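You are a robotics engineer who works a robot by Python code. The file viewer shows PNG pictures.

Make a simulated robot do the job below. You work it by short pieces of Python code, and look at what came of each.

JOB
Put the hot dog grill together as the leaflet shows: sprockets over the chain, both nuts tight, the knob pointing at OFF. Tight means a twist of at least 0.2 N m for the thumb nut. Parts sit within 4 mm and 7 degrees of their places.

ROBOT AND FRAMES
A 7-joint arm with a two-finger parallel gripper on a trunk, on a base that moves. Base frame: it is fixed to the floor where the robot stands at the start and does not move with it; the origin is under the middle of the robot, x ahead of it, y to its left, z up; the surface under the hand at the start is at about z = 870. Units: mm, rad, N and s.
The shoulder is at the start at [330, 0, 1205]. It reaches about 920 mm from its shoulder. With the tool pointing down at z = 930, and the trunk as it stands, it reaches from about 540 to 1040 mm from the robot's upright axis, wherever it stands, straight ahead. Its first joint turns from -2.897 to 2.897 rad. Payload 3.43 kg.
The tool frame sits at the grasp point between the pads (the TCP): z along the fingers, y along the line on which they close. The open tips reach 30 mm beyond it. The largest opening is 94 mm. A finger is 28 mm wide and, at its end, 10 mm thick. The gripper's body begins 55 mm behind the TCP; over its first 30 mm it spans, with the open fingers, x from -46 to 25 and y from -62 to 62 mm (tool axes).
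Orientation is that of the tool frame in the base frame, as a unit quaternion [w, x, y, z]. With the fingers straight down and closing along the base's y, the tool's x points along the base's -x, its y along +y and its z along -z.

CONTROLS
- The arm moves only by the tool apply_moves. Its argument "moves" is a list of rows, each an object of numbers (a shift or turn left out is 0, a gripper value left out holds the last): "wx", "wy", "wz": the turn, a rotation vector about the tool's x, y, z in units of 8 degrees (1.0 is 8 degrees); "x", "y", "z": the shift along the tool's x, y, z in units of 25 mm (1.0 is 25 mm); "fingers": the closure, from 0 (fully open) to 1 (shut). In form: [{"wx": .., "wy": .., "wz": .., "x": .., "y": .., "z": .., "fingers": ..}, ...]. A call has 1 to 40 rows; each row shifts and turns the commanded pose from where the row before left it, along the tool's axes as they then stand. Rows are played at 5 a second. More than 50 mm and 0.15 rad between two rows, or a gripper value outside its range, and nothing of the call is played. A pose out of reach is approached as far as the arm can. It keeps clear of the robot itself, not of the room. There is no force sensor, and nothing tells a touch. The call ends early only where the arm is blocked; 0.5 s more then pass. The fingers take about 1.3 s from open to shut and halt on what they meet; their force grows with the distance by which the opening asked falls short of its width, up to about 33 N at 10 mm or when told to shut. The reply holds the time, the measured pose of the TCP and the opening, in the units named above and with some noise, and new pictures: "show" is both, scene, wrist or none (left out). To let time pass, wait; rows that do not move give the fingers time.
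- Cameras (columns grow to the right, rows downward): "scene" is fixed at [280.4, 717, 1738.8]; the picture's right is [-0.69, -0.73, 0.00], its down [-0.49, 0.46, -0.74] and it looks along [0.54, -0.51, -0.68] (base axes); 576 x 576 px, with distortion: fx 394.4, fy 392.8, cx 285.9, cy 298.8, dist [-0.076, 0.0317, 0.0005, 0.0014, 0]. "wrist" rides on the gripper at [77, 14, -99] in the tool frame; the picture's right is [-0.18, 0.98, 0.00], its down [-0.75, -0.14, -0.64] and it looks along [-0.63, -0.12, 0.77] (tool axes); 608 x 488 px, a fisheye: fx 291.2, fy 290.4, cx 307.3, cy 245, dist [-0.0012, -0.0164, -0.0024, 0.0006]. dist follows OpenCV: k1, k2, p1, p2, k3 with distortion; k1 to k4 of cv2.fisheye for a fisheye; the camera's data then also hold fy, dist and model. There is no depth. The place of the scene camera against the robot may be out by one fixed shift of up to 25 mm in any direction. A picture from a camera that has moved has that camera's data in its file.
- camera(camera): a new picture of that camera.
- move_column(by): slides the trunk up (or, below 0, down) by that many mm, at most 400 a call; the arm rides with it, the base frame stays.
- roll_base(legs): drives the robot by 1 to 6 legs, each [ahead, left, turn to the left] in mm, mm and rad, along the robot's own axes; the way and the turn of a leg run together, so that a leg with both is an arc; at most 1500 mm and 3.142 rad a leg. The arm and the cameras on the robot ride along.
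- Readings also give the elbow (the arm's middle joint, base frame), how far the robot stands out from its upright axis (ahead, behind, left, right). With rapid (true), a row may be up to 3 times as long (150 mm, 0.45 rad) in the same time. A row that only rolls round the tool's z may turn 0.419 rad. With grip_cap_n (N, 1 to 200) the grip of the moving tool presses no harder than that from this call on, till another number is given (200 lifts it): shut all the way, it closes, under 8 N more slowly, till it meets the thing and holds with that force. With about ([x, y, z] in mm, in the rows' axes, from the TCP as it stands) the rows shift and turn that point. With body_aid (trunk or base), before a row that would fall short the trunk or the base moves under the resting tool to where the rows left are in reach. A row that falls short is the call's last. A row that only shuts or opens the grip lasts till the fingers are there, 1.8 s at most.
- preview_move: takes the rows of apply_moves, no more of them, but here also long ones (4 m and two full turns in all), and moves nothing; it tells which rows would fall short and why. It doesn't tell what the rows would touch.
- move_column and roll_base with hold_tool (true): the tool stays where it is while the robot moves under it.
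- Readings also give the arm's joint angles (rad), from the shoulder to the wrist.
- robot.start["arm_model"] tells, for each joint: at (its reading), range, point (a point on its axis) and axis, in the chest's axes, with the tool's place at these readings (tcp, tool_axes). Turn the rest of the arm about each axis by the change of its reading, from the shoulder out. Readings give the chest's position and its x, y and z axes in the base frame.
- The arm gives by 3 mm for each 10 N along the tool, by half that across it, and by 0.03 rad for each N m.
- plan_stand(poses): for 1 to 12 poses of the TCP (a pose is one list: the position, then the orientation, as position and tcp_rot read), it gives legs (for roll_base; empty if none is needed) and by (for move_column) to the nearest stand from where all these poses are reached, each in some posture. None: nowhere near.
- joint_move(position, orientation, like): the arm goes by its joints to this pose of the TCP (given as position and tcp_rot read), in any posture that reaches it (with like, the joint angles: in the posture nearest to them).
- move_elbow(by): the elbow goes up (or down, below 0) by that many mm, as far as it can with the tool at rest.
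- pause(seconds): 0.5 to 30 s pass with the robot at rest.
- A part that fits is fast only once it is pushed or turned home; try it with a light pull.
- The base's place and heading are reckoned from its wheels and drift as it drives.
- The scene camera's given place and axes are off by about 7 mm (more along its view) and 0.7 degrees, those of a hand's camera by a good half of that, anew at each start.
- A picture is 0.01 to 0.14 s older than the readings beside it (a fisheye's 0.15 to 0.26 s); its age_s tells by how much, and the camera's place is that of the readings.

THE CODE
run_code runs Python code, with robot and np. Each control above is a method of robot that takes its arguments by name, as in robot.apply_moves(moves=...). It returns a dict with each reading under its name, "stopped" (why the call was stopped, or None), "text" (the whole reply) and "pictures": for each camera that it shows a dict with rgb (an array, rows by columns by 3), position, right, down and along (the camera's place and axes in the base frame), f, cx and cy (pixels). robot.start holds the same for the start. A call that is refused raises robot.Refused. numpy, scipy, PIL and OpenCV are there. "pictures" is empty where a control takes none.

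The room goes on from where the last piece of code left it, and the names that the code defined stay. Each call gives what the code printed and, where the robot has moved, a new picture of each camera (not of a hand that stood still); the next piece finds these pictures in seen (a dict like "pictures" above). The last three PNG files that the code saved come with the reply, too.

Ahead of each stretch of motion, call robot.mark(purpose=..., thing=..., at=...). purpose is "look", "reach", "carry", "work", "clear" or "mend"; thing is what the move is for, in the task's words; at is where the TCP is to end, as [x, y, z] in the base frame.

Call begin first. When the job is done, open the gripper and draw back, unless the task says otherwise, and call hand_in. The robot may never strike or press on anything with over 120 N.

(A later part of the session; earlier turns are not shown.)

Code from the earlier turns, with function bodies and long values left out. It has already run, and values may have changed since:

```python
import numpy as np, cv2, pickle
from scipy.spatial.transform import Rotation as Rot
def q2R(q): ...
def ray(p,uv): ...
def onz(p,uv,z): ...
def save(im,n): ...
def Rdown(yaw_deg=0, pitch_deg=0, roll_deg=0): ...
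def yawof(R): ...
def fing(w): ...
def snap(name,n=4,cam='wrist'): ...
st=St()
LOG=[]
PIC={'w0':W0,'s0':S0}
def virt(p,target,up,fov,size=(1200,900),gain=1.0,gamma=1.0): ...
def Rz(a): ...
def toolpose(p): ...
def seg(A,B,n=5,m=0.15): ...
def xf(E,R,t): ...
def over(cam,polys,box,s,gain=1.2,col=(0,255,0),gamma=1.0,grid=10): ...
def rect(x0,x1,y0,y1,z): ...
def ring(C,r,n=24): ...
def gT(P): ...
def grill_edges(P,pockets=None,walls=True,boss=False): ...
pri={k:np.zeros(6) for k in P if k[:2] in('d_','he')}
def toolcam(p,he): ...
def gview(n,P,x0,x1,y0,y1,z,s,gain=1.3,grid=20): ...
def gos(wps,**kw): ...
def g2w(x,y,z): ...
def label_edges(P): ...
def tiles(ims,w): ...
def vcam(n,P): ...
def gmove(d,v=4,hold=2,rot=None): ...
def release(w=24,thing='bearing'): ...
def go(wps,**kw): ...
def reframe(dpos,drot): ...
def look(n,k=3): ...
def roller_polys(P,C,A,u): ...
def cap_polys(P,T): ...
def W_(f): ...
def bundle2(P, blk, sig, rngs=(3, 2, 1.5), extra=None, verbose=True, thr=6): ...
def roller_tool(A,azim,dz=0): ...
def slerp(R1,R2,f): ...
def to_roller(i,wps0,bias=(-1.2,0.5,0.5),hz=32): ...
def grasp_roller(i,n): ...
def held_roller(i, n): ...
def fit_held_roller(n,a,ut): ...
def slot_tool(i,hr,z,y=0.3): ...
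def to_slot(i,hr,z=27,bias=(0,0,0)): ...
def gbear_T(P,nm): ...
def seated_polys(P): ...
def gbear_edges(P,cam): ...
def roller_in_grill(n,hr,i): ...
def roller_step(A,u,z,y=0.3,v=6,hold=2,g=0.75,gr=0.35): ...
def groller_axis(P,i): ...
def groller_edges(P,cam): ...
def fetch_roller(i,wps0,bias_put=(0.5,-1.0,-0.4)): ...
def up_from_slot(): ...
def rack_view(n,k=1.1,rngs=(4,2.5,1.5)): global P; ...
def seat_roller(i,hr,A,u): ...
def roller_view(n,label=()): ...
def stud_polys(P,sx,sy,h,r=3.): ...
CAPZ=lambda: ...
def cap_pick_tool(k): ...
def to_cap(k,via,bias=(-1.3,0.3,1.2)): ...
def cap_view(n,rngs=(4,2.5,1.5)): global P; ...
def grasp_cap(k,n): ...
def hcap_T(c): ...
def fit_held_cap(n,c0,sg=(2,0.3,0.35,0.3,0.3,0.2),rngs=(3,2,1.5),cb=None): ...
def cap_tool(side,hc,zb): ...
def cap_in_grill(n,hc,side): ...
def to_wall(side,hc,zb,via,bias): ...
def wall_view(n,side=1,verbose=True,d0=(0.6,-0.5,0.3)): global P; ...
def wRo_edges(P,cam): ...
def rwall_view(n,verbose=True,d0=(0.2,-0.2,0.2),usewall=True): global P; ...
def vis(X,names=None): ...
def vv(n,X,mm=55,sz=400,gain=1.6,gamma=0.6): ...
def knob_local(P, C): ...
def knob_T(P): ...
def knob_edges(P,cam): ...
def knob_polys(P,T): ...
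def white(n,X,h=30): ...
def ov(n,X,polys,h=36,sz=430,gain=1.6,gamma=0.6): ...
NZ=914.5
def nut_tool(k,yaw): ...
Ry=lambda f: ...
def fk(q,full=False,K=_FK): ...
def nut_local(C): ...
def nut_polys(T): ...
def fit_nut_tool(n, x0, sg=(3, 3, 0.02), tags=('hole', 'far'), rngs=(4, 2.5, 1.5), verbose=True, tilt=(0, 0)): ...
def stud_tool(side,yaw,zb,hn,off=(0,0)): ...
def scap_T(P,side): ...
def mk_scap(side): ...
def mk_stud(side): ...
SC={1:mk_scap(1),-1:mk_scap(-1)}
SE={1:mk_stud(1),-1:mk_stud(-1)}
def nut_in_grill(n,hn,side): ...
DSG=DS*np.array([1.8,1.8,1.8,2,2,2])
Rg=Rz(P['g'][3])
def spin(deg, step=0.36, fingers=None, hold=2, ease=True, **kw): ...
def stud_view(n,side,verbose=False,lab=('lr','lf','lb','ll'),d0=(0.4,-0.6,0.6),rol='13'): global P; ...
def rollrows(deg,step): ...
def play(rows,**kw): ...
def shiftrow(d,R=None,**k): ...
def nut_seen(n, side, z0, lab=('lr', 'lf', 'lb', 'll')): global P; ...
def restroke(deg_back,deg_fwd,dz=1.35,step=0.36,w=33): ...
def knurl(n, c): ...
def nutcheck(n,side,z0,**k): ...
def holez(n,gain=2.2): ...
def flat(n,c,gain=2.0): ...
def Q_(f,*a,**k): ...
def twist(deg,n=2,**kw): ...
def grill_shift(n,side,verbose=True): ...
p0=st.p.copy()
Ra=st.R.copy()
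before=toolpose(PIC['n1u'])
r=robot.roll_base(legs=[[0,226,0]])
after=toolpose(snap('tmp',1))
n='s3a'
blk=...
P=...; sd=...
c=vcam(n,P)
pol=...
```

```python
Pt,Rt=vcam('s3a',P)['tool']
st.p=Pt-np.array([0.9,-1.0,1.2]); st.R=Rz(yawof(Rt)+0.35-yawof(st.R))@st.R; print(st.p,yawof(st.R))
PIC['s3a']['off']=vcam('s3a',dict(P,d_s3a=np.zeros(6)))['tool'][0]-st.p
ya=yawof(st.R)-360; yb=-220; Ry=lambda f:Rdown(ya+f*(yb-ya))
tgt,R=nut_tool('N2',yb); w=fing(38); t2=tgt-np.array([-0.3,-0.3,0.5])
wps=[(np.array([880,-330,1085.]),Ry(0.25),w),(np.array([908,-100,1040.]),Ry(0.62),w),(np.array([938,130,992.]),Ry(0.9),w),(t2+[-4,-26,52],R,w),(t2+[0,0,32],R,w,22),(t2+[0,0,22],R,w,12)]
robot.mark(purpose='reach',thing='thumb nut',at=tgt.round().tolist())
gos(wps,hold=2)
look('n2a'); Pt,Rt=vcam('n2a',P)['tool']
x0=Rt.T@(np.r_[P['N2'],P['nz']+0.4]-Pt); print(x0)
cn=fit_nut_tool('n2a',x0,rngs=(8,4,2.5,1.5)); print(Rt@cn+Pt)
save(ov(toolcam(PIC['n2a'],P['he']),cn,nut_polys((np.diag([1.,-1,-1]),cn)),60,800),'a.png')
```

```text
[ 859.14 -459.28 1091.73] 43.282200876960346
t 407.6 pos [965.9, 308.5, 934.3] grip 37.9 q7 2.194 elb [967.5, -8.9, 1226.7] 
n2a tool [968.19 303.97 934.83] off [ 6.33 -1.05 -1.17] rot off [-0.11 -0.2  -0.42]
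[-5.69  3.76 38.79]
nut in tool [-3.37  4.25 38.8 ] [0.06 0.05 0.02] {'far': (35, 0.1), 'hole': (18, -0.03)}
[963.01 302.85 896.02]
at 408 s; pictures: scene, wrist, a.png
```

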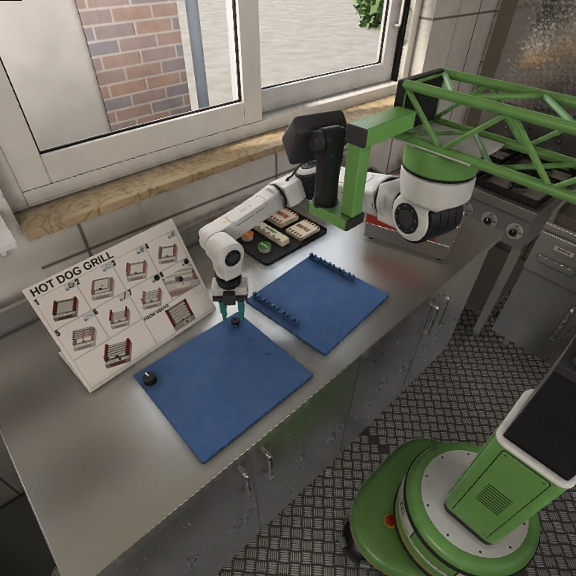

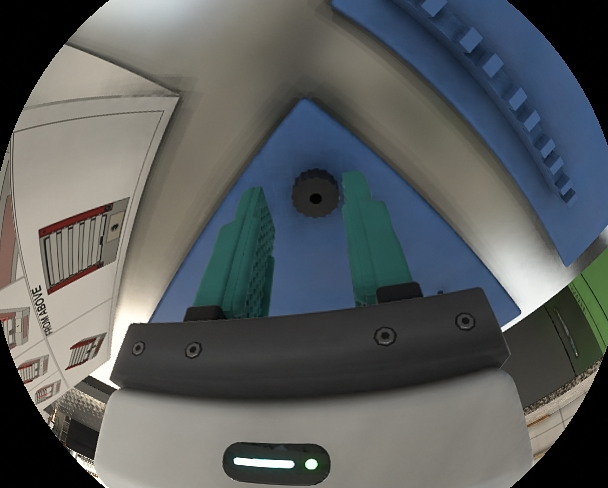

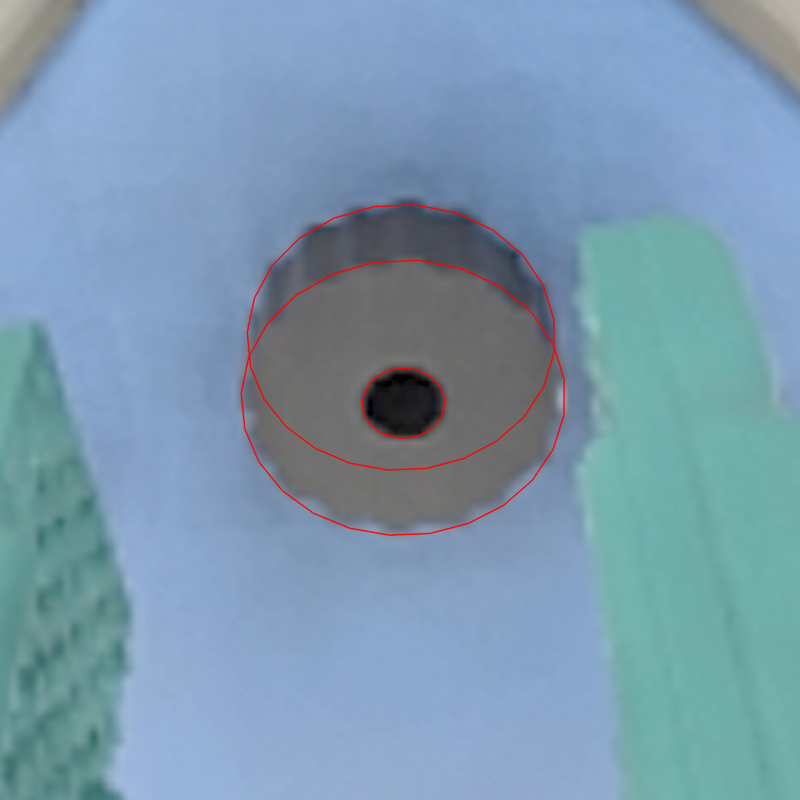

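```python
_=fit_nut_tool('n2a',cn,(3,3,3),('hole','far','bot'))
reframe([6.0,-0.6,0],[0,0,-0.4])
d=Rt@np.array([cn[0],cn[1],0]); d[2]=NZ-Pt[2]; print(d); p0=st.p.copy()
gos([(p0+[d[0],d[1],d[2]*0.3],st.R,None,6),(p0+d*[1,1,0.7],st.R,None),(p0+d,st.R,None,6)],v=9,ease=False)
go([(st.p,st.R,1.0)])
look('n2b'); zr=PIC['n2b']['tp'][0][2]-P['nz']-0.35; print('z by readings',zr)
hn=fit_nut_tool('n2b',[0,0,zr]); _=fit_nut_tool('n2b',[0,0,zr],(3,3,3),('hole','far','bot'))
save(ov(toolcam(PIC['n2b'],P['he']),hn,nut_polys((np.diag([1.,-1,-1]),hn)),55,900),'a.png')
```

```text
nut in tool [-2.72  4.33 37.83] [0.34 0.07 0.56] {'bot': (21, -0.21), 'far': (35, 0.22), 'hole': (18, 0.01)}
[ -5.32  -1.05 -20.33]
t 408.8 pos [959.4, 305.8, 914.4] grip 37.9 q7 2.204 elb [967.3, -8.2, 1217.4] 
t 409.6 pos [959.7, 305.9, 914.8] grip 24.6 q7 2.203 elb [967.3, -8.2, 1217.4] 
n2b tool [961.85 301.9  914.9 ] off [-0.69 -1.48 -0.77] rot off [-0.12 -0.23 -0.04]
z by readings 18.939673431676873
nut in tool [ 0.01 -0.07 18.94] [0.06 0.05 0.02] {'far': (20, -0.07), 'hole': (18, -0.07)}
nut in tool [ 1.04  0.14 17.51] [0.34 0.09 0.5 ] {'bot': (19, -0.32), 'far': (20, 0.13), 'hole': (18, 0.04)}
at 410 s; pictures: scene, wrist, a.png
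```

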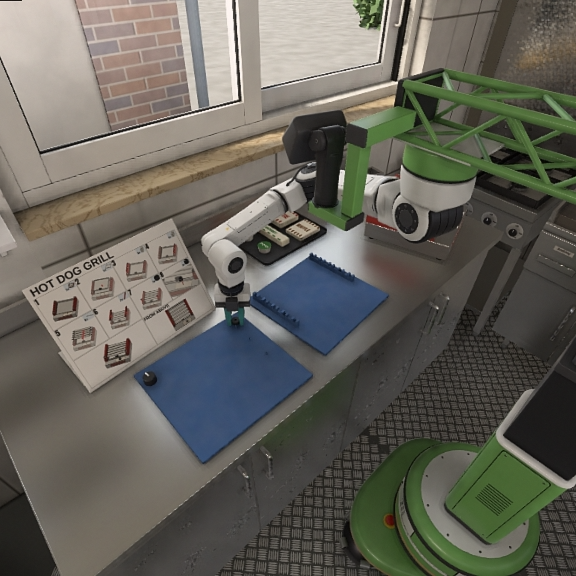

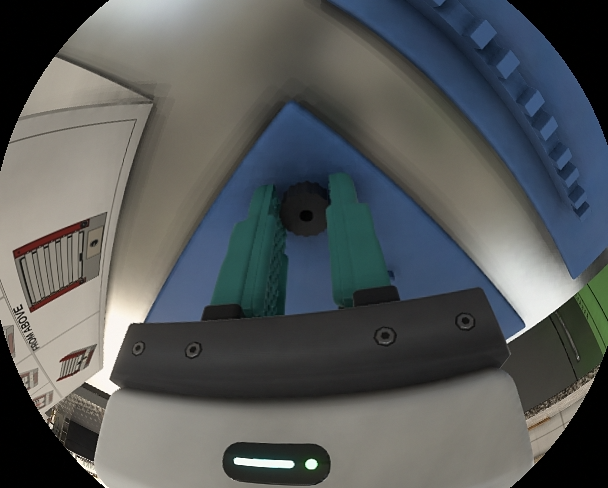

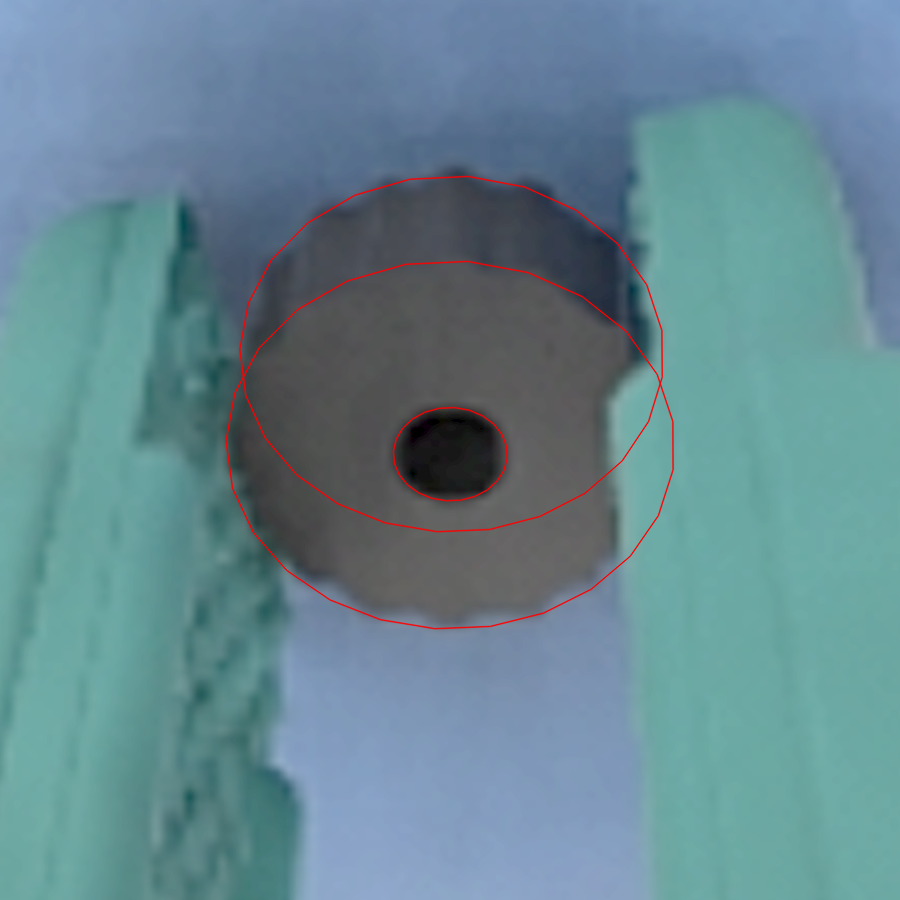

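```python
hn=np.array([0.1,-0.05,18.8])
tgt,R=stud_tool(1,-47,60,hn); p0=st.p.copy(); Ra=st.R.copy(); t2=tgt-np.array([0,-0.3,0.3])
ya=yawof(Ra)-360; yb=-47; Ry=lambda f:Rdown(ya+f*(yb-ya)); print(ya)
robot.mark(purpose='carry',thing='thumb nut',at=stud_tool(1,-47,27,hn)[0].round().tolist())
wps=[(p0+[0,0,14],Ra,None,14),(p0+[-4,-20,48],Ry(0.06),None,30),(np.array([936,130,994.]),Ry(0.3),None),(np.array([898,-100,1048.]),Ry(0.62),None),(np.array([835,-300,1094.]),Ry(0.9),None),(t2+[6,14,12],R,None),(t2,R,None,12)]
gos(wps,hold=2,w=0.145)
look('n2c'); hn2=fit_nut_tool('n2c',hn)
c=vcam('n2c',P); Pt,Rt=c['tool']
pol=cap_polys(P,scap_T(P,1))[:2]+[xf(ring([-108,P['hy'],z],3),*gT(P)) for z in(21.7,32.5)]+[xf(rect(P['lx0'],P['lx1'],P['ly0'],P['ly1'],P['lz']),*gT(P)),xf(rect(-P['wl'],P['wl'],128,160,0),*gT(P))]
save(over(c,pol,(150,570,70,320),3.2,1.2),'a.png')
```

```text
-220.39999999999998
t 415.3 pos [778.3, -413.2, 1079.5] grip 24.5 q7 -2.751 elb [478.4, -305.7, 1371.1] 
n2c tool [ 776.88 -415.89 1079.17] off [ 0.61 -2.79 -0.05] rot off [-0.01  0.09  0.12]
nut in tool [ 0.07 -0.06 18.8 ] [0.06 0.06 0.02] {'far': (18, 0.18), 'hole': (18, -0.09)}
at 415 s; pictures: scene, wrist, a.png
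```

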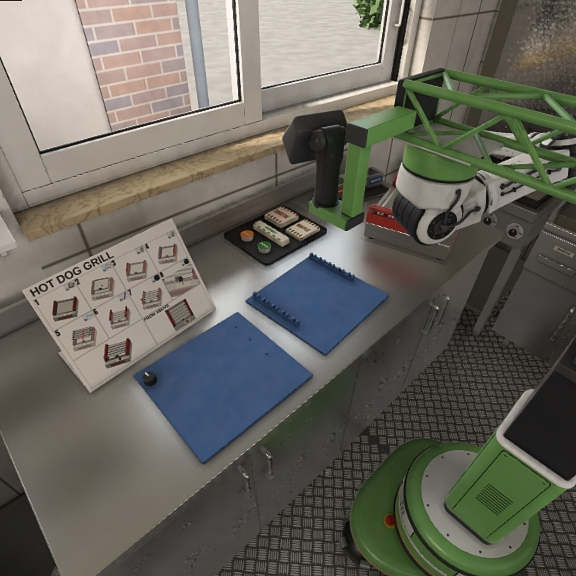

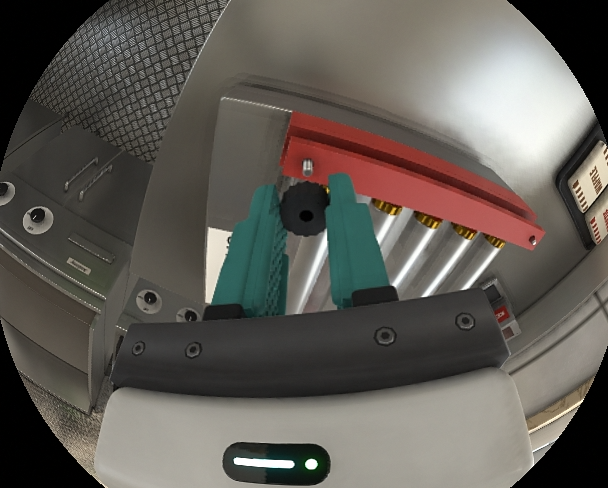

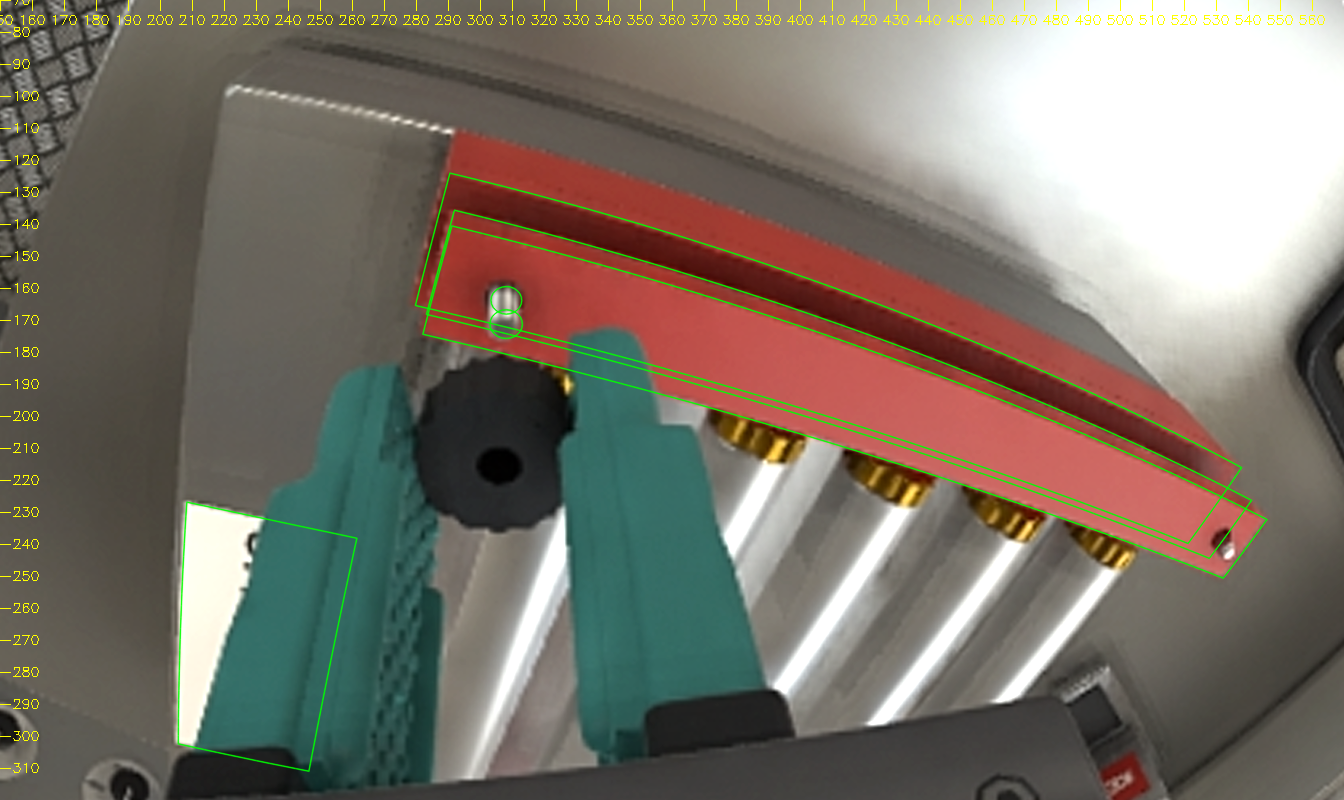

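```python
def lstud_view(n,verbose=False,d0=(0,0,0.3),stud=False):
    global P
    pri['d_'+n]=np.r_[d0,0,0,0.]; P['d_'+n]=pri['d_'+n].copy()
    blk=[(W_(label_edges),n,['lf','ll'],0.5,None),(W_(grill_edges),n,['wLo'],0.7,None),(SC[1],n,['sidem','endm'],0.5,None),(lwall_front,n,['wf'],0.6,None)]
    if stud: blk+=[(SE[1],n,['sil','foot'],0.6,None)]
    P,sd=bundle2(P,blk,{'d_'+n:DSG},(3,2,1.5),verbose=verbose); print('d',P['d_'+n].round(2),sd['d_'+n][:3].round(2),'total off',(PIC[n]['off']+P['d_'+n][:3]).round(2))
def lwall_front(P,cam):
    e=seg([-P['wl'],158,0],[-P['wl'],140,0],6,0); return xf(e,*gT(P)),np.array(['wf']*6)
lstud_view('n2c',True); nut_in_grill('n2c',hn,1)
lstud_view('n2c',True,stud=True); F=nut_in_grill('n2c',hn,1)
pol=cap_polys(P,scap_T(P,1))[:2]+[xf(ring([-108,P['hy'],z],3),*gT(P)) for z in(21.9,32.5)]+[xf(rect(-P['wl'],P['wl'],128,160,0),*gT(P))]
save(np.hstack([ov('n2c',g2w(-108,144,27),pol,30,650,1.2,1),ov('n2c',g2w(-108,144,27),[],30,650,1.2,1)]),'a.png')
```

```text
<lambda> n2c 17 med 0.18 {}
<lambda> n2c 14 med 0.25 {}
scap_edges n2c 20 med 0.14 {}
lwall_front n2c 6 med 0.15 {}
d [ 0.33  0.51  0.76  0.08 -0.07  0.05] [0.23 0.25 0.49] total off [ 0.94 -2.29  0.71]
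nut bottom centre off the stud [ 0.31 -2.14 60.41]
<lambda> n2c 17 med 0.18 {}
<lambda> n2c 14 med 0.22 {}
scap_edges n2c 20 med 0.18 {}
lwall_front n2c 6 med 0.16 {}
stud_edges n2c 13 med 0.31 {}
d [ 0.16  0.5   0.69  0.07 -0.11  0.06] [0.19 0.21 0.46] total off [ 0.77 -2.3   0.64]
nut bottom centre off the stud [ 0.17 -2.1  60.34]
at 415 s; pictures: a.png
```

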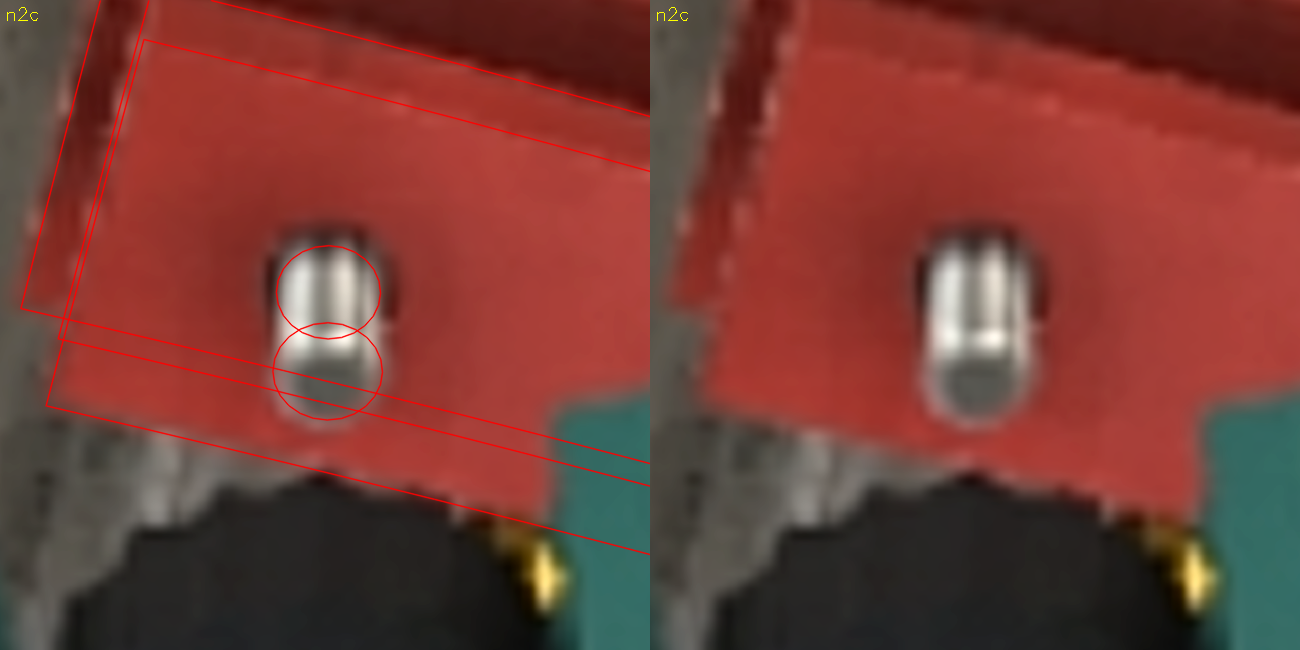

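```python
p0=st.p.copy(); d=Rg@np.array([-0.25,1.8,-24.8])
gos([(p0+d*[1,1,0.6],st.R,None),(p0+d,st.R,None,5)],v=9,ease=False,hold=2)
look('n2d'); lstud_view('n2d',True,d0=(0.2,0.5,0.6)); F=nut_in_grill('n2d',hn,1)
```

```text
t 416.6 pos [778.1, -409.2, 1055.7] grip 24.5 q7 -2.738 elb [478.1, -307.9, 1357.5] 
n2d tool [ 775.95 -412.93 1055.66] off [ 0.44 -1.48  1.24] rot off [0.03 0.03 0.1 ]
<lambda> n2d 17 med 0.16 {}
<lambda> n2d 14 med 0.05 {}
scap_edges n2d 17 med 0.16 {}
lwall_front n2d 6 med 0.12 {}
d [-0.06  0.3   0.69  0.05 -0.03  0.04] [0.19 0.24 0.44] total off [ 0.38 -1.18  1.93]
nut bottom centre off the stud [-0.13  0.89 36.83]
at 417 s; pictures: scene, wrist
```

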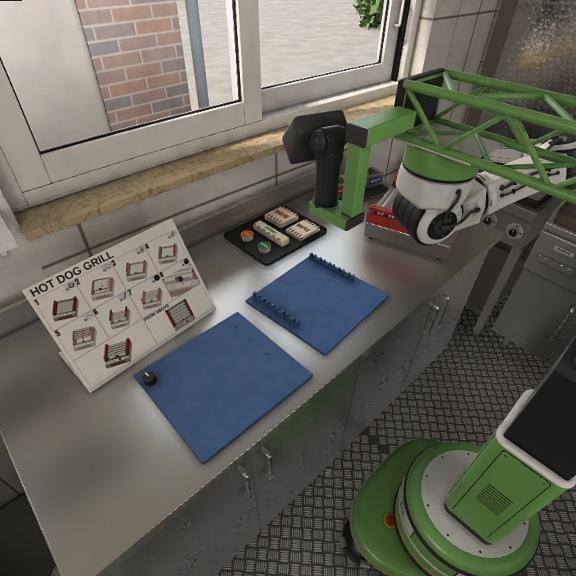

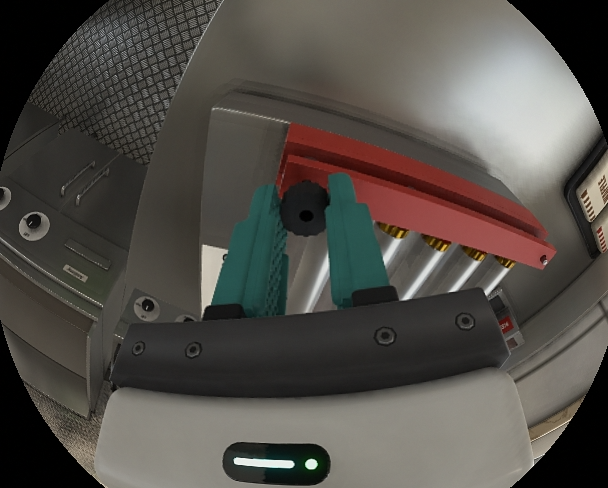

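```python
p0=st.p.copy()
gos([(p0+Rg@[0.1,-0.7,-1.5],st.R,None),(p0+Rg@[0.1,-0.7,-6.3],st.R,None)],v=2,ease=False,hold=2)
look('n2e'); lstud_view('n2e',d0=(0.2,0.5,0.6)); F=nut_in_grill('n2e',hn,1)
if F[2]<31.8:
    gmove([0,0,-(F[2]-25.3)],v=2.5,hold=2)
    look('n2f'); lstud_view('n2f',d0=(0.2,0.5,0.6)); F=nut_in_grill('n2f',hn,1); _=fit_nut_tool('n2f',hn); print(knurl('n2f',_))
```

```text
t 417.9 pos [779.0, -411.4, 1048.7] grip 24.5 q7 -2.735 elb [476.8, -312.9, 1355.5] 
n2e tool [ 776.82 -413.29 1049.1 ] off [ 1.01 -1.2   0.98] rot off [0.   0.1  0.12]
d [ 0.03  0.56  0.95  0.02 -0.06 -0.01] [0.18 0.24 0.42] total off [ 1.03 -0.64  1.93]
nut bottom centre off the stud [ 0.72  0.49 30.53]
t 419.0 pos [778.1, -410.6, 1045.9] grip 24.5 q7 -2.735 elb [477.4, -312.0, 1350.3] 
n2f tool [ 776.25 -413.2  1046.16] off [ 0.44 -1.11  3.27] rot off [-0.07 -0.03  0.06]
d [-0.01  0.1   0.68  0.05 -0.01  0.05] [0.18 0.24 0.41] total off [ 0.44 -1.01  3.95]
nut bottom centre off the stud [ 0.08  0.28 27.32]
nut in tool [ 0.1  -0.04 18.8 ] [0.06 0.06 0.02] {'far': (18, 0.27), 'hole': (18, -0.04)}
[(11.6, 0.57), (8.0, 0.3)]
at 419 s; pictures: scene, wrist
```

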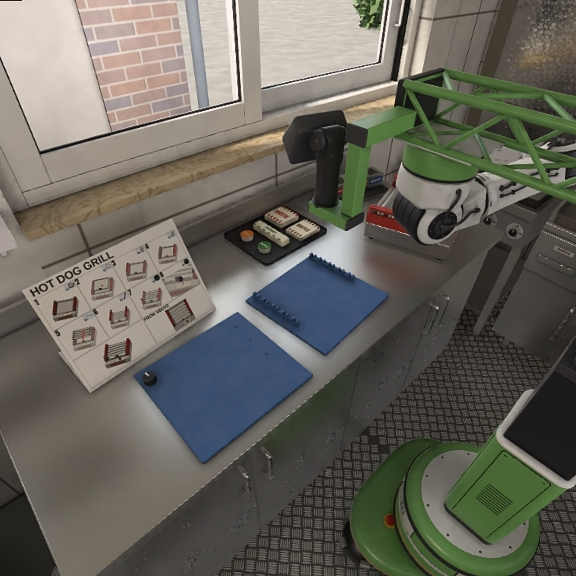

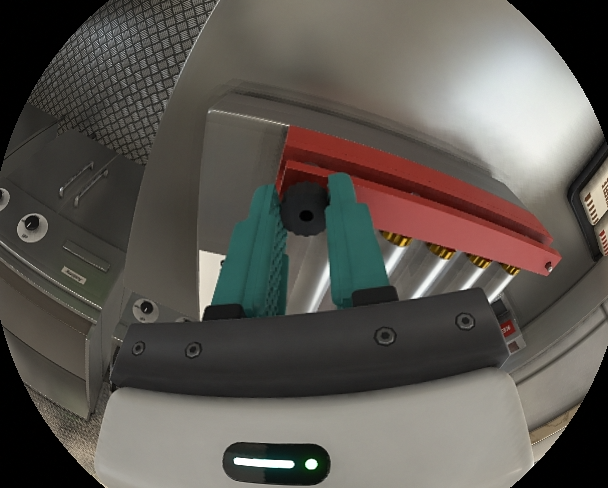

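```python
robot.mark(purpose='work',thing='thumb nut',at=st.p.round().tolist())
play(rollrows(322,0.36)+[dict(wz=0.)]*2)
look('n2g'); lstud_view('n2g',d0=(0.2,0.5,0.6)); h_=fit_nut_tool('n2g',hn); F=nut_in_grill('n2g',h_,1); print(knurl('n2g',h_))
play([shiftrow([0,0,0.5],fingers=fing(33))]+[dict(wz=0.)]*2+rollrows(-322,0.4)+[dict(wz=0.)]*2) if False else play([dict(fingers=fing(33))]+rollrows(-322,0.4)+[dict(wz=0.)]*2)
look('n2h'); lstud_view('n2h',d0=(0.2,0.5,0.6)); a,q=nut_seen('n2h',1,26.2)
```

```text
t 422.9 pos [777.3, -410.8, 1045.3] grip 24.5 q7 2.813 elb [517.1, -307.0, 1419.2] 
n2g tool [ 775.76 -413.77 1045.33] off [-0.05 -1.68  2.44] rot off [-0.15  0.2  -0.15]
d [ 0.86  0.82  0.28  0.03 -0.01  0.21] [0.22 0.2  0.4 ] total off [ 0.81 -0.87  2.72]
nut in tool [ 0.04 -0.05 18.8 ] [0.06 0.06 0.02] {'far': (17, -0.11), 'hole': (18, 0.01)}
nut bottom centre off the stud [ 0.36  0.18 26.09]
[(12.8, 0.3), (9.5, 0.23)]
t 427.4 pos [776.7, -411.0, 1044.3] grip 33.4 q7 -2.726 elb [474.1, -308.3, 1337.7] 
n2h tool [ 775.13 -413.82 1044.3 ] off [-0.68 -1.73  1.41] rot off [-0.28  0.03 -0.07]
d [ 0.97  1.24  0.27  0.12 -0.06 -0.04] [0.18 0.25 0.43] total off [ 0.29 -0.49  1.68]
nut bottom [ 0.26  0.05 26.49] [0.06 0.14 0.21] in tool [-0.64 -0.19 17.37]
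at 427 s; pictures: scene, wrist
```

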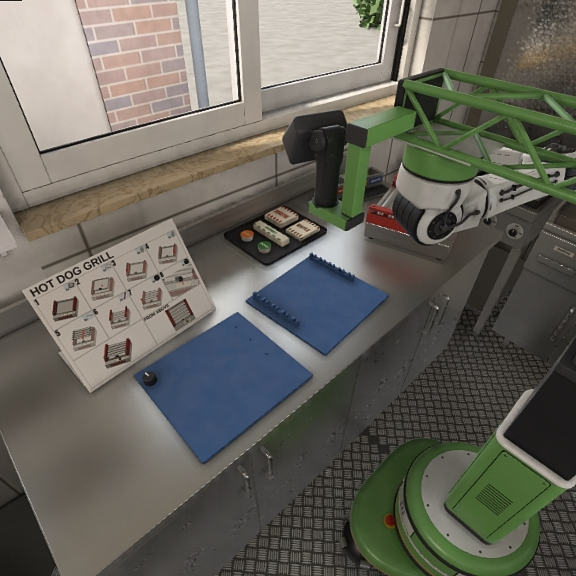

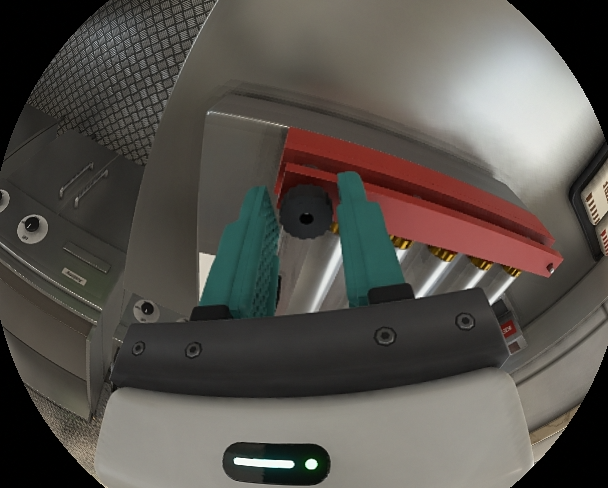

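```python
play([dict(x=-0.5/25,y=-0.1/25,z=-0.4/25),dict(fingers=1.0),dict(z=1.0/25)]+rollrows(322,0.36)+[dict(wz=0.)])
restroke(322,322,dz=1.1)
look('n2i'); lstud_view('n2i',d0=(0.6,0.8,0.4)); a,q=nut_seen('n2i',1,24); print(knurl('n2i',q))
```

```text
t 432.2 pos [778.1, -410.5, 1042.9] grip 24.3 q7 2.817 elb [514.8, -303.0, 1415.7] 
t 437.2 pos [777.4, -410.7, 1044.1] grip 24.6 q7 -2.73 elb [471.4, -310.5, 1333.0] 
t 441.3 pos [776.3, -410.1, 1043.2] grip 24.6 q7 2.826 elb [510.8, -306.9, 1412.6] 
n2i tool [ 774.5  -413.84 1042.78] off [-1.58 -1.32  1.59] rot off [-0.1   0.23 -0.12]
d [ 1.67  0.89  0.26  0.04 -0.01  0.15] [0.22 0.21 0.4 ] total off [ 0.09 -0.43  1.85]
nut bottom [ 0.19  0.25 24.68] [0.12 0.1  0.22] in tool [-0.18 -0.05 17.63]
[(14.8, 0.5), (18.8, 0.36)]
at 441 s; pictures: scene, wrist
```

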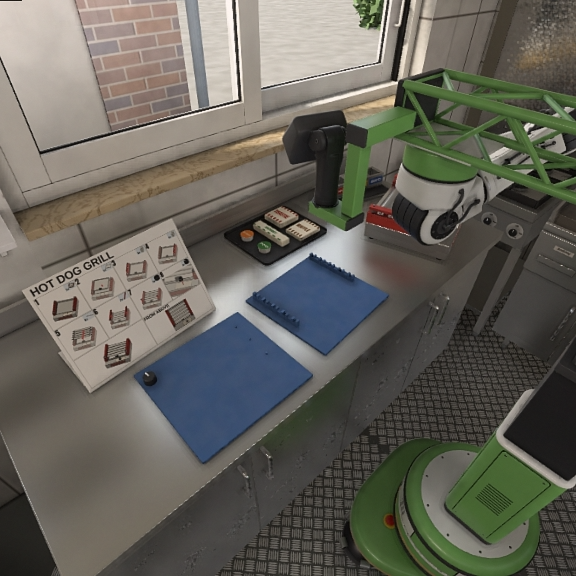

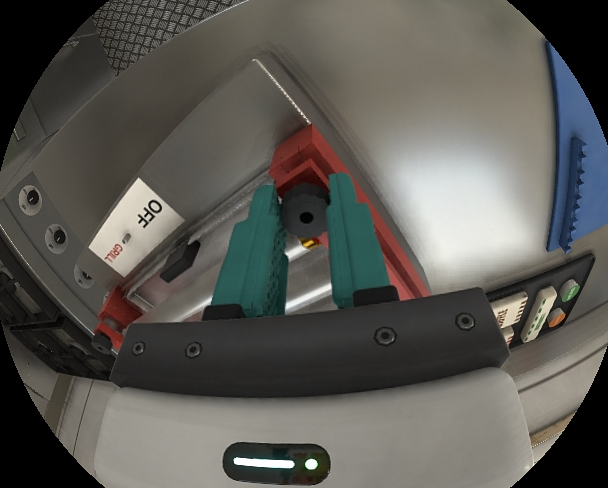

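```python
def lcheck(n,z0):
    Q_(look,n); Q_(lstud_view,n,d0=(0.8,0.8,0.4)); a,q=nut_seen(n,1,z0); h_=Q_(fit_nut_tool,n,[0,0,17.6])
    Pt,Rt=vcam(n,P)['tool']; lag=np.degrees(Rot.from_matrix(Rt@st.R.T).as_rotvec())[2]; lr=np.degrees(Rot.from_matrix(q2R(st.r['tcp_rot'])@st.R.T).as_rotvec())[2]
    print(' >>',n,'tcp z',Pt[2].round(2),'lag',round(lag,2),'by reading',round(lr,2),'knurl',knurl(n,h_),'grip',st.r['grip_width'],'yaw',round(yawof(st.R),1)); return h_
play([dict(fingers=fing(33))]+rollrows(-322,0.4)+[dict(wz=0.),dict(fingers=1.0)])
lcheck('n2j',24.2)
play([dict(z=1.1/25)]+rollrows(322,0.34)+[dict(wz=0.)]*2)
lcheck('n2k',23.2)
save(tiles([flat(n,Q_(fit_nut_tool,n,[0,0,17.6])) for n in('n2i','n2j','n2k')],3),'a.png')
for l in LOG[-9:]:
    Rr=q2R(l[2]['tcp_rot']); print(l[2]['clock'],np.degrees(Rot.from_matrix(Rr@l[1].T).as_rotvec()).round(2),l[2]['grip_width'])
```

```text
t 446.3 pos [776.6, -409.8, 1042.9] grip 25.1 q7 -2.721 elb [473.2, -310.5, 1334.6] 
nut bottom [ 0.25  0.08 24.35] [0.06 0.14 0.21] in tool [-0.45 -0.16 18.02]
 >> n2j tcp z 1043.08 lag -0.16 by reading 0.12 knurl [(8.4, 0.56), (11.3, 0.34)] grip 25.1 yaw -47.0
t 450.6 pos [777.7, -410.5, 1040.5] grip 25.0 q7 2.834 elb [508.7, -310.4, 1410.4] 
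nut bottom [ 0.23  0.35 23.63] [0.12 0.1  0.22] in tool [ 0.15 -0.07 17.22]
 >> n2k tcp z 1041.57 lag -0.03 by reading 0.05 knurl [(10.1, 0.66), (12.4, 0.29)] grip 25.0 yaw -9.0
417.9 [0.05 0.11 0.48] 24.5
419.0 [-0.11  0.05  0.48] 24.5
422.9 [-0.21  0.25  0.17] 24.5
427.4 [-0.32  0.14  0.23] 33.4
432.2 [-0.11  0.12  0.28] 24.3
437.2 [-0.2  -0.16  0.48] 24.6
441.3 [-0.1   0.24  0.28] 24.6
446.3 [-0.2  -0.16  0.12] 25.1
450.6 [-0.11  0.12  0.05] 25.0
at 451 s; pictures: scene, wrist, a.png
```

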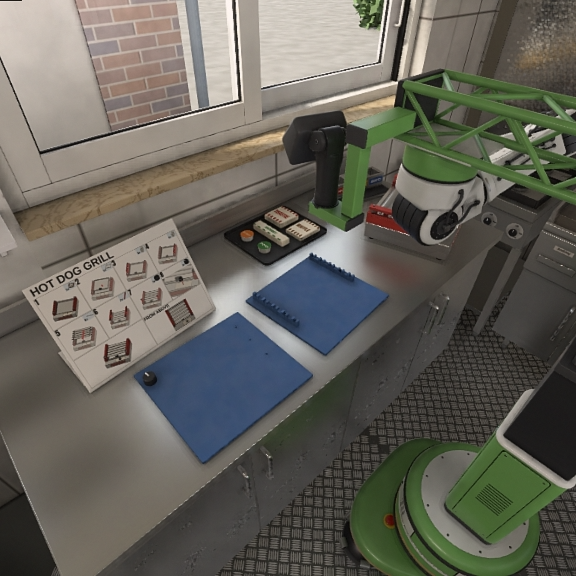

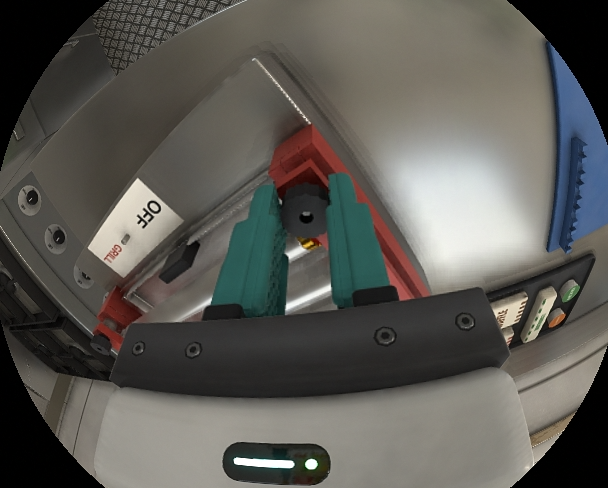

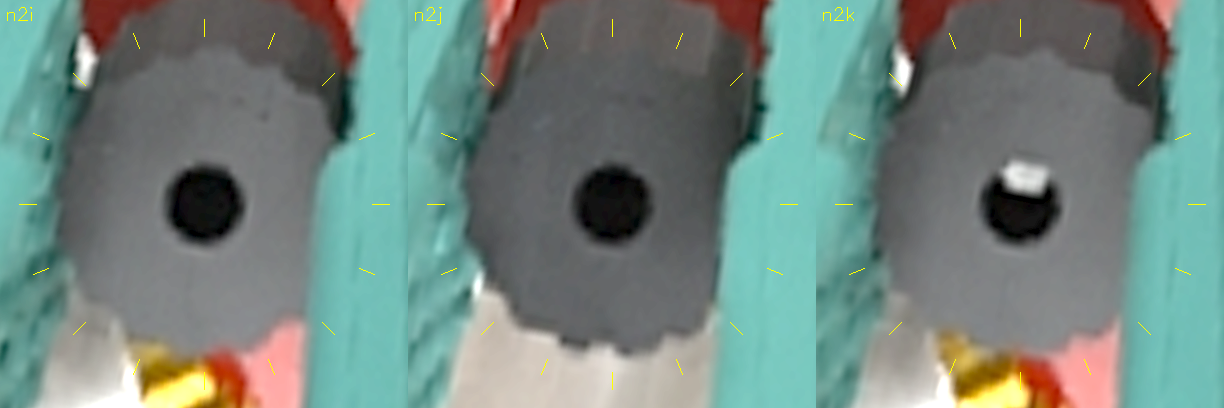

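```python
play([dict(fingers=fing(33))]+rollrows(-322,0.4)+[dict(wz=0.),dict(fingers=1.0)])
lcheck('n2l',23.3)
play([dict(z=0.7/25)]+rollrows(200,0.32)[:-1]+[dict(wz=10/8)]*5+[dict(wz=4/8)]+[dict(wz=0.)]*2)
lcheck('n2m',22.5)
save(tiles([flat(n,Q_(fit_nut_tool,n,[0,0,17.6])) for n in('n2k','n2l','n2m')],3),'a.png')
```

```text
t 455.6 pos [777.1, -410.8, 1041.0] grip 24.4 q7 -2.723 elb [473.1, -310.7, 1334.0] 
nut bottom [ 0.32  0.06 23.45] [0.06 0.14 0.21] in tool [-0.72 -0.09 17.67]
 >> n2l tcp z 1041.84 lag -0.18 by reading 0.08 knurl [(1.2, 0.4), (5.0, 0.49)] grip 24.4 yaw -47.0
t 459.9 pos [777.7, -410.0, 1039.8] grip 24.4 q7 1.562 elb [490.4, -309.7, 1378.6] 
nut bottom [ 0.07 -0.04 23.11] [0.12 0.1  0.22] in tool [ 2.03 -0.03 16.67]
 >> n2m tcp z 1040.49 lag 0.35 by reading 0.65 knurl [(20.3, 0.61), (20.7, 0.64)] grip 24.4 yaw 65.8
at 460 s; pictures: scene, wrist, a.png
```

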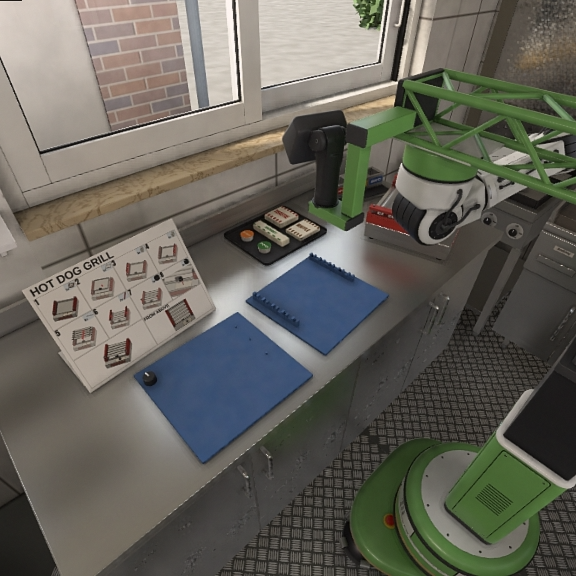

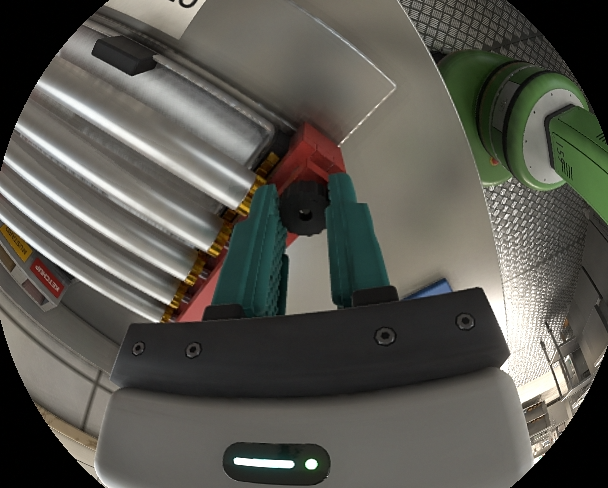

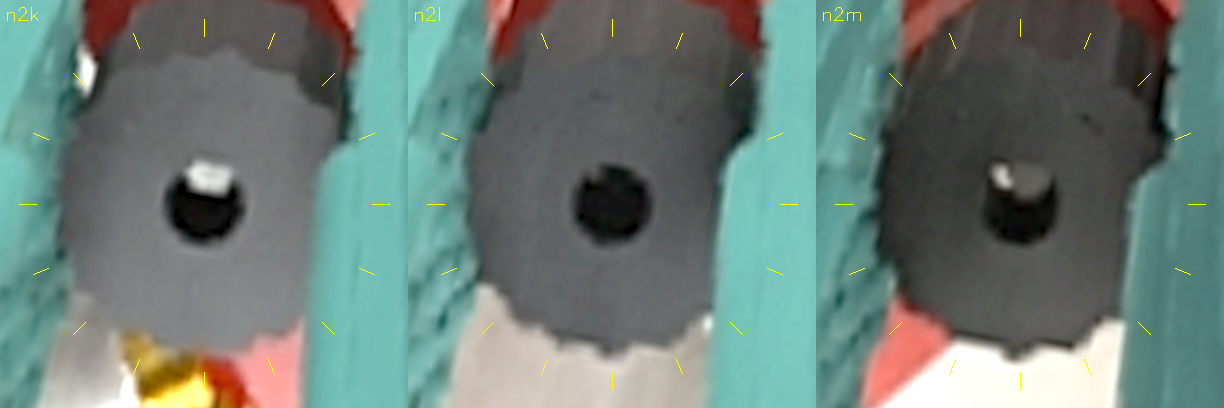

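```python
r=play([dict(wz=11/8/3)]*3+[dict(wz=0.)]*2)
lcheck('n2n',22.5)
save(tiles([flat(n,Q_(fit_nut_tool,n,[1.3,0,17.6])) for n in('n2m','n2n')],2),'a.png')
print([knurl(n,Q_(fit_nut_tool,n,[1.3,0,17.2])) for n in('n2m','n2n')])
```

```text
t 461.0 pos [777.0, -409.0, 1039.8] grip 24.7 q7 1.742 elb [495.5, -311.8, 1381.7] 
nut bottom [-0.04  0.13 23.68] [0.13 0.08 0.22] in tool [ 1.38 -0.04 16.7 ]
 >> n2n tcp z 1041.09 lag 0.47 by reading 0.7 knurl [(7.0, 0.44), (6.8, 0.33)] grip 24.7 yaw 54.8
[[(20.3, 0.61), (20.7, 0.64)], [(7.0, 0.46), (6.5, 0.31)]]
at 461 s; pictures: scene, wrist, a.png
```

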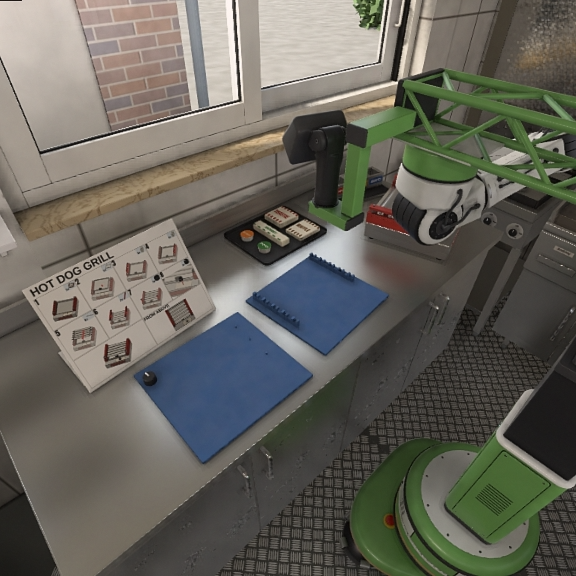

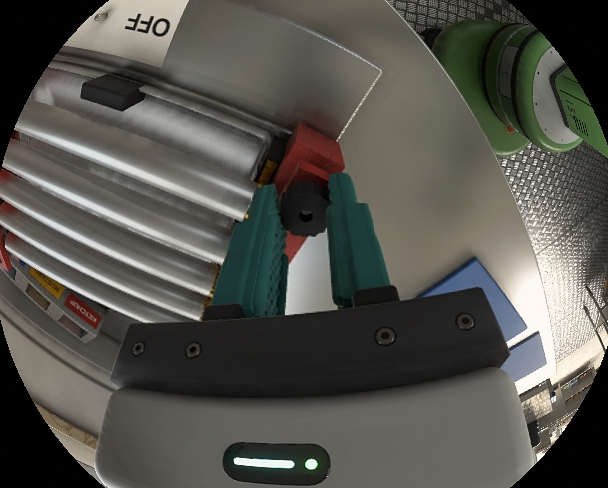

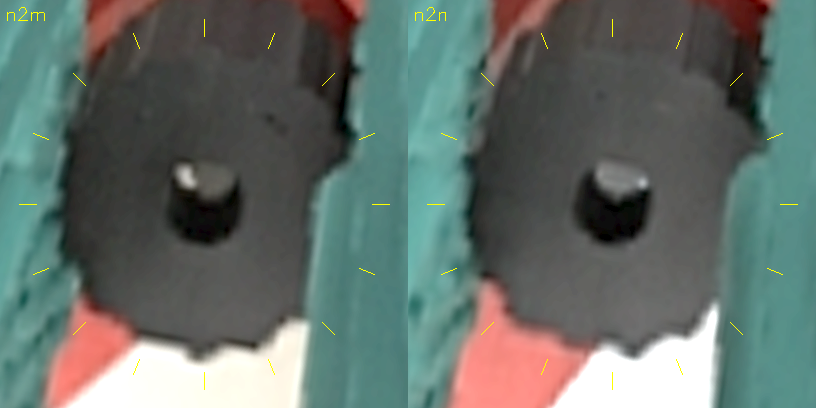

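```python
save(np.vstack([gview(n,P,-190,-115,-115,35,P['lz'],8,1.0,20) for n in('n1s','n1u')]),'a.png')
save(tiles([vv(n,g2w(-153,-40,-33),26,gain=1.0,gamma=1) for n in('n1i','n1k','n1p','n1s','n1u','n2n')],3),'b.png')
c=vcam('n2a',P); X=onz(c,[85,245],930); print(X)
save(virt(c,c['position']+100*ray(c,[85,245])[0],np.array([0,0,1.]),42,(1100,900),1.4),'c.png')
```

```text
[1062.62  389.26  930.  ]
at 461 s; pictures: a.png, b.png, c.png
```

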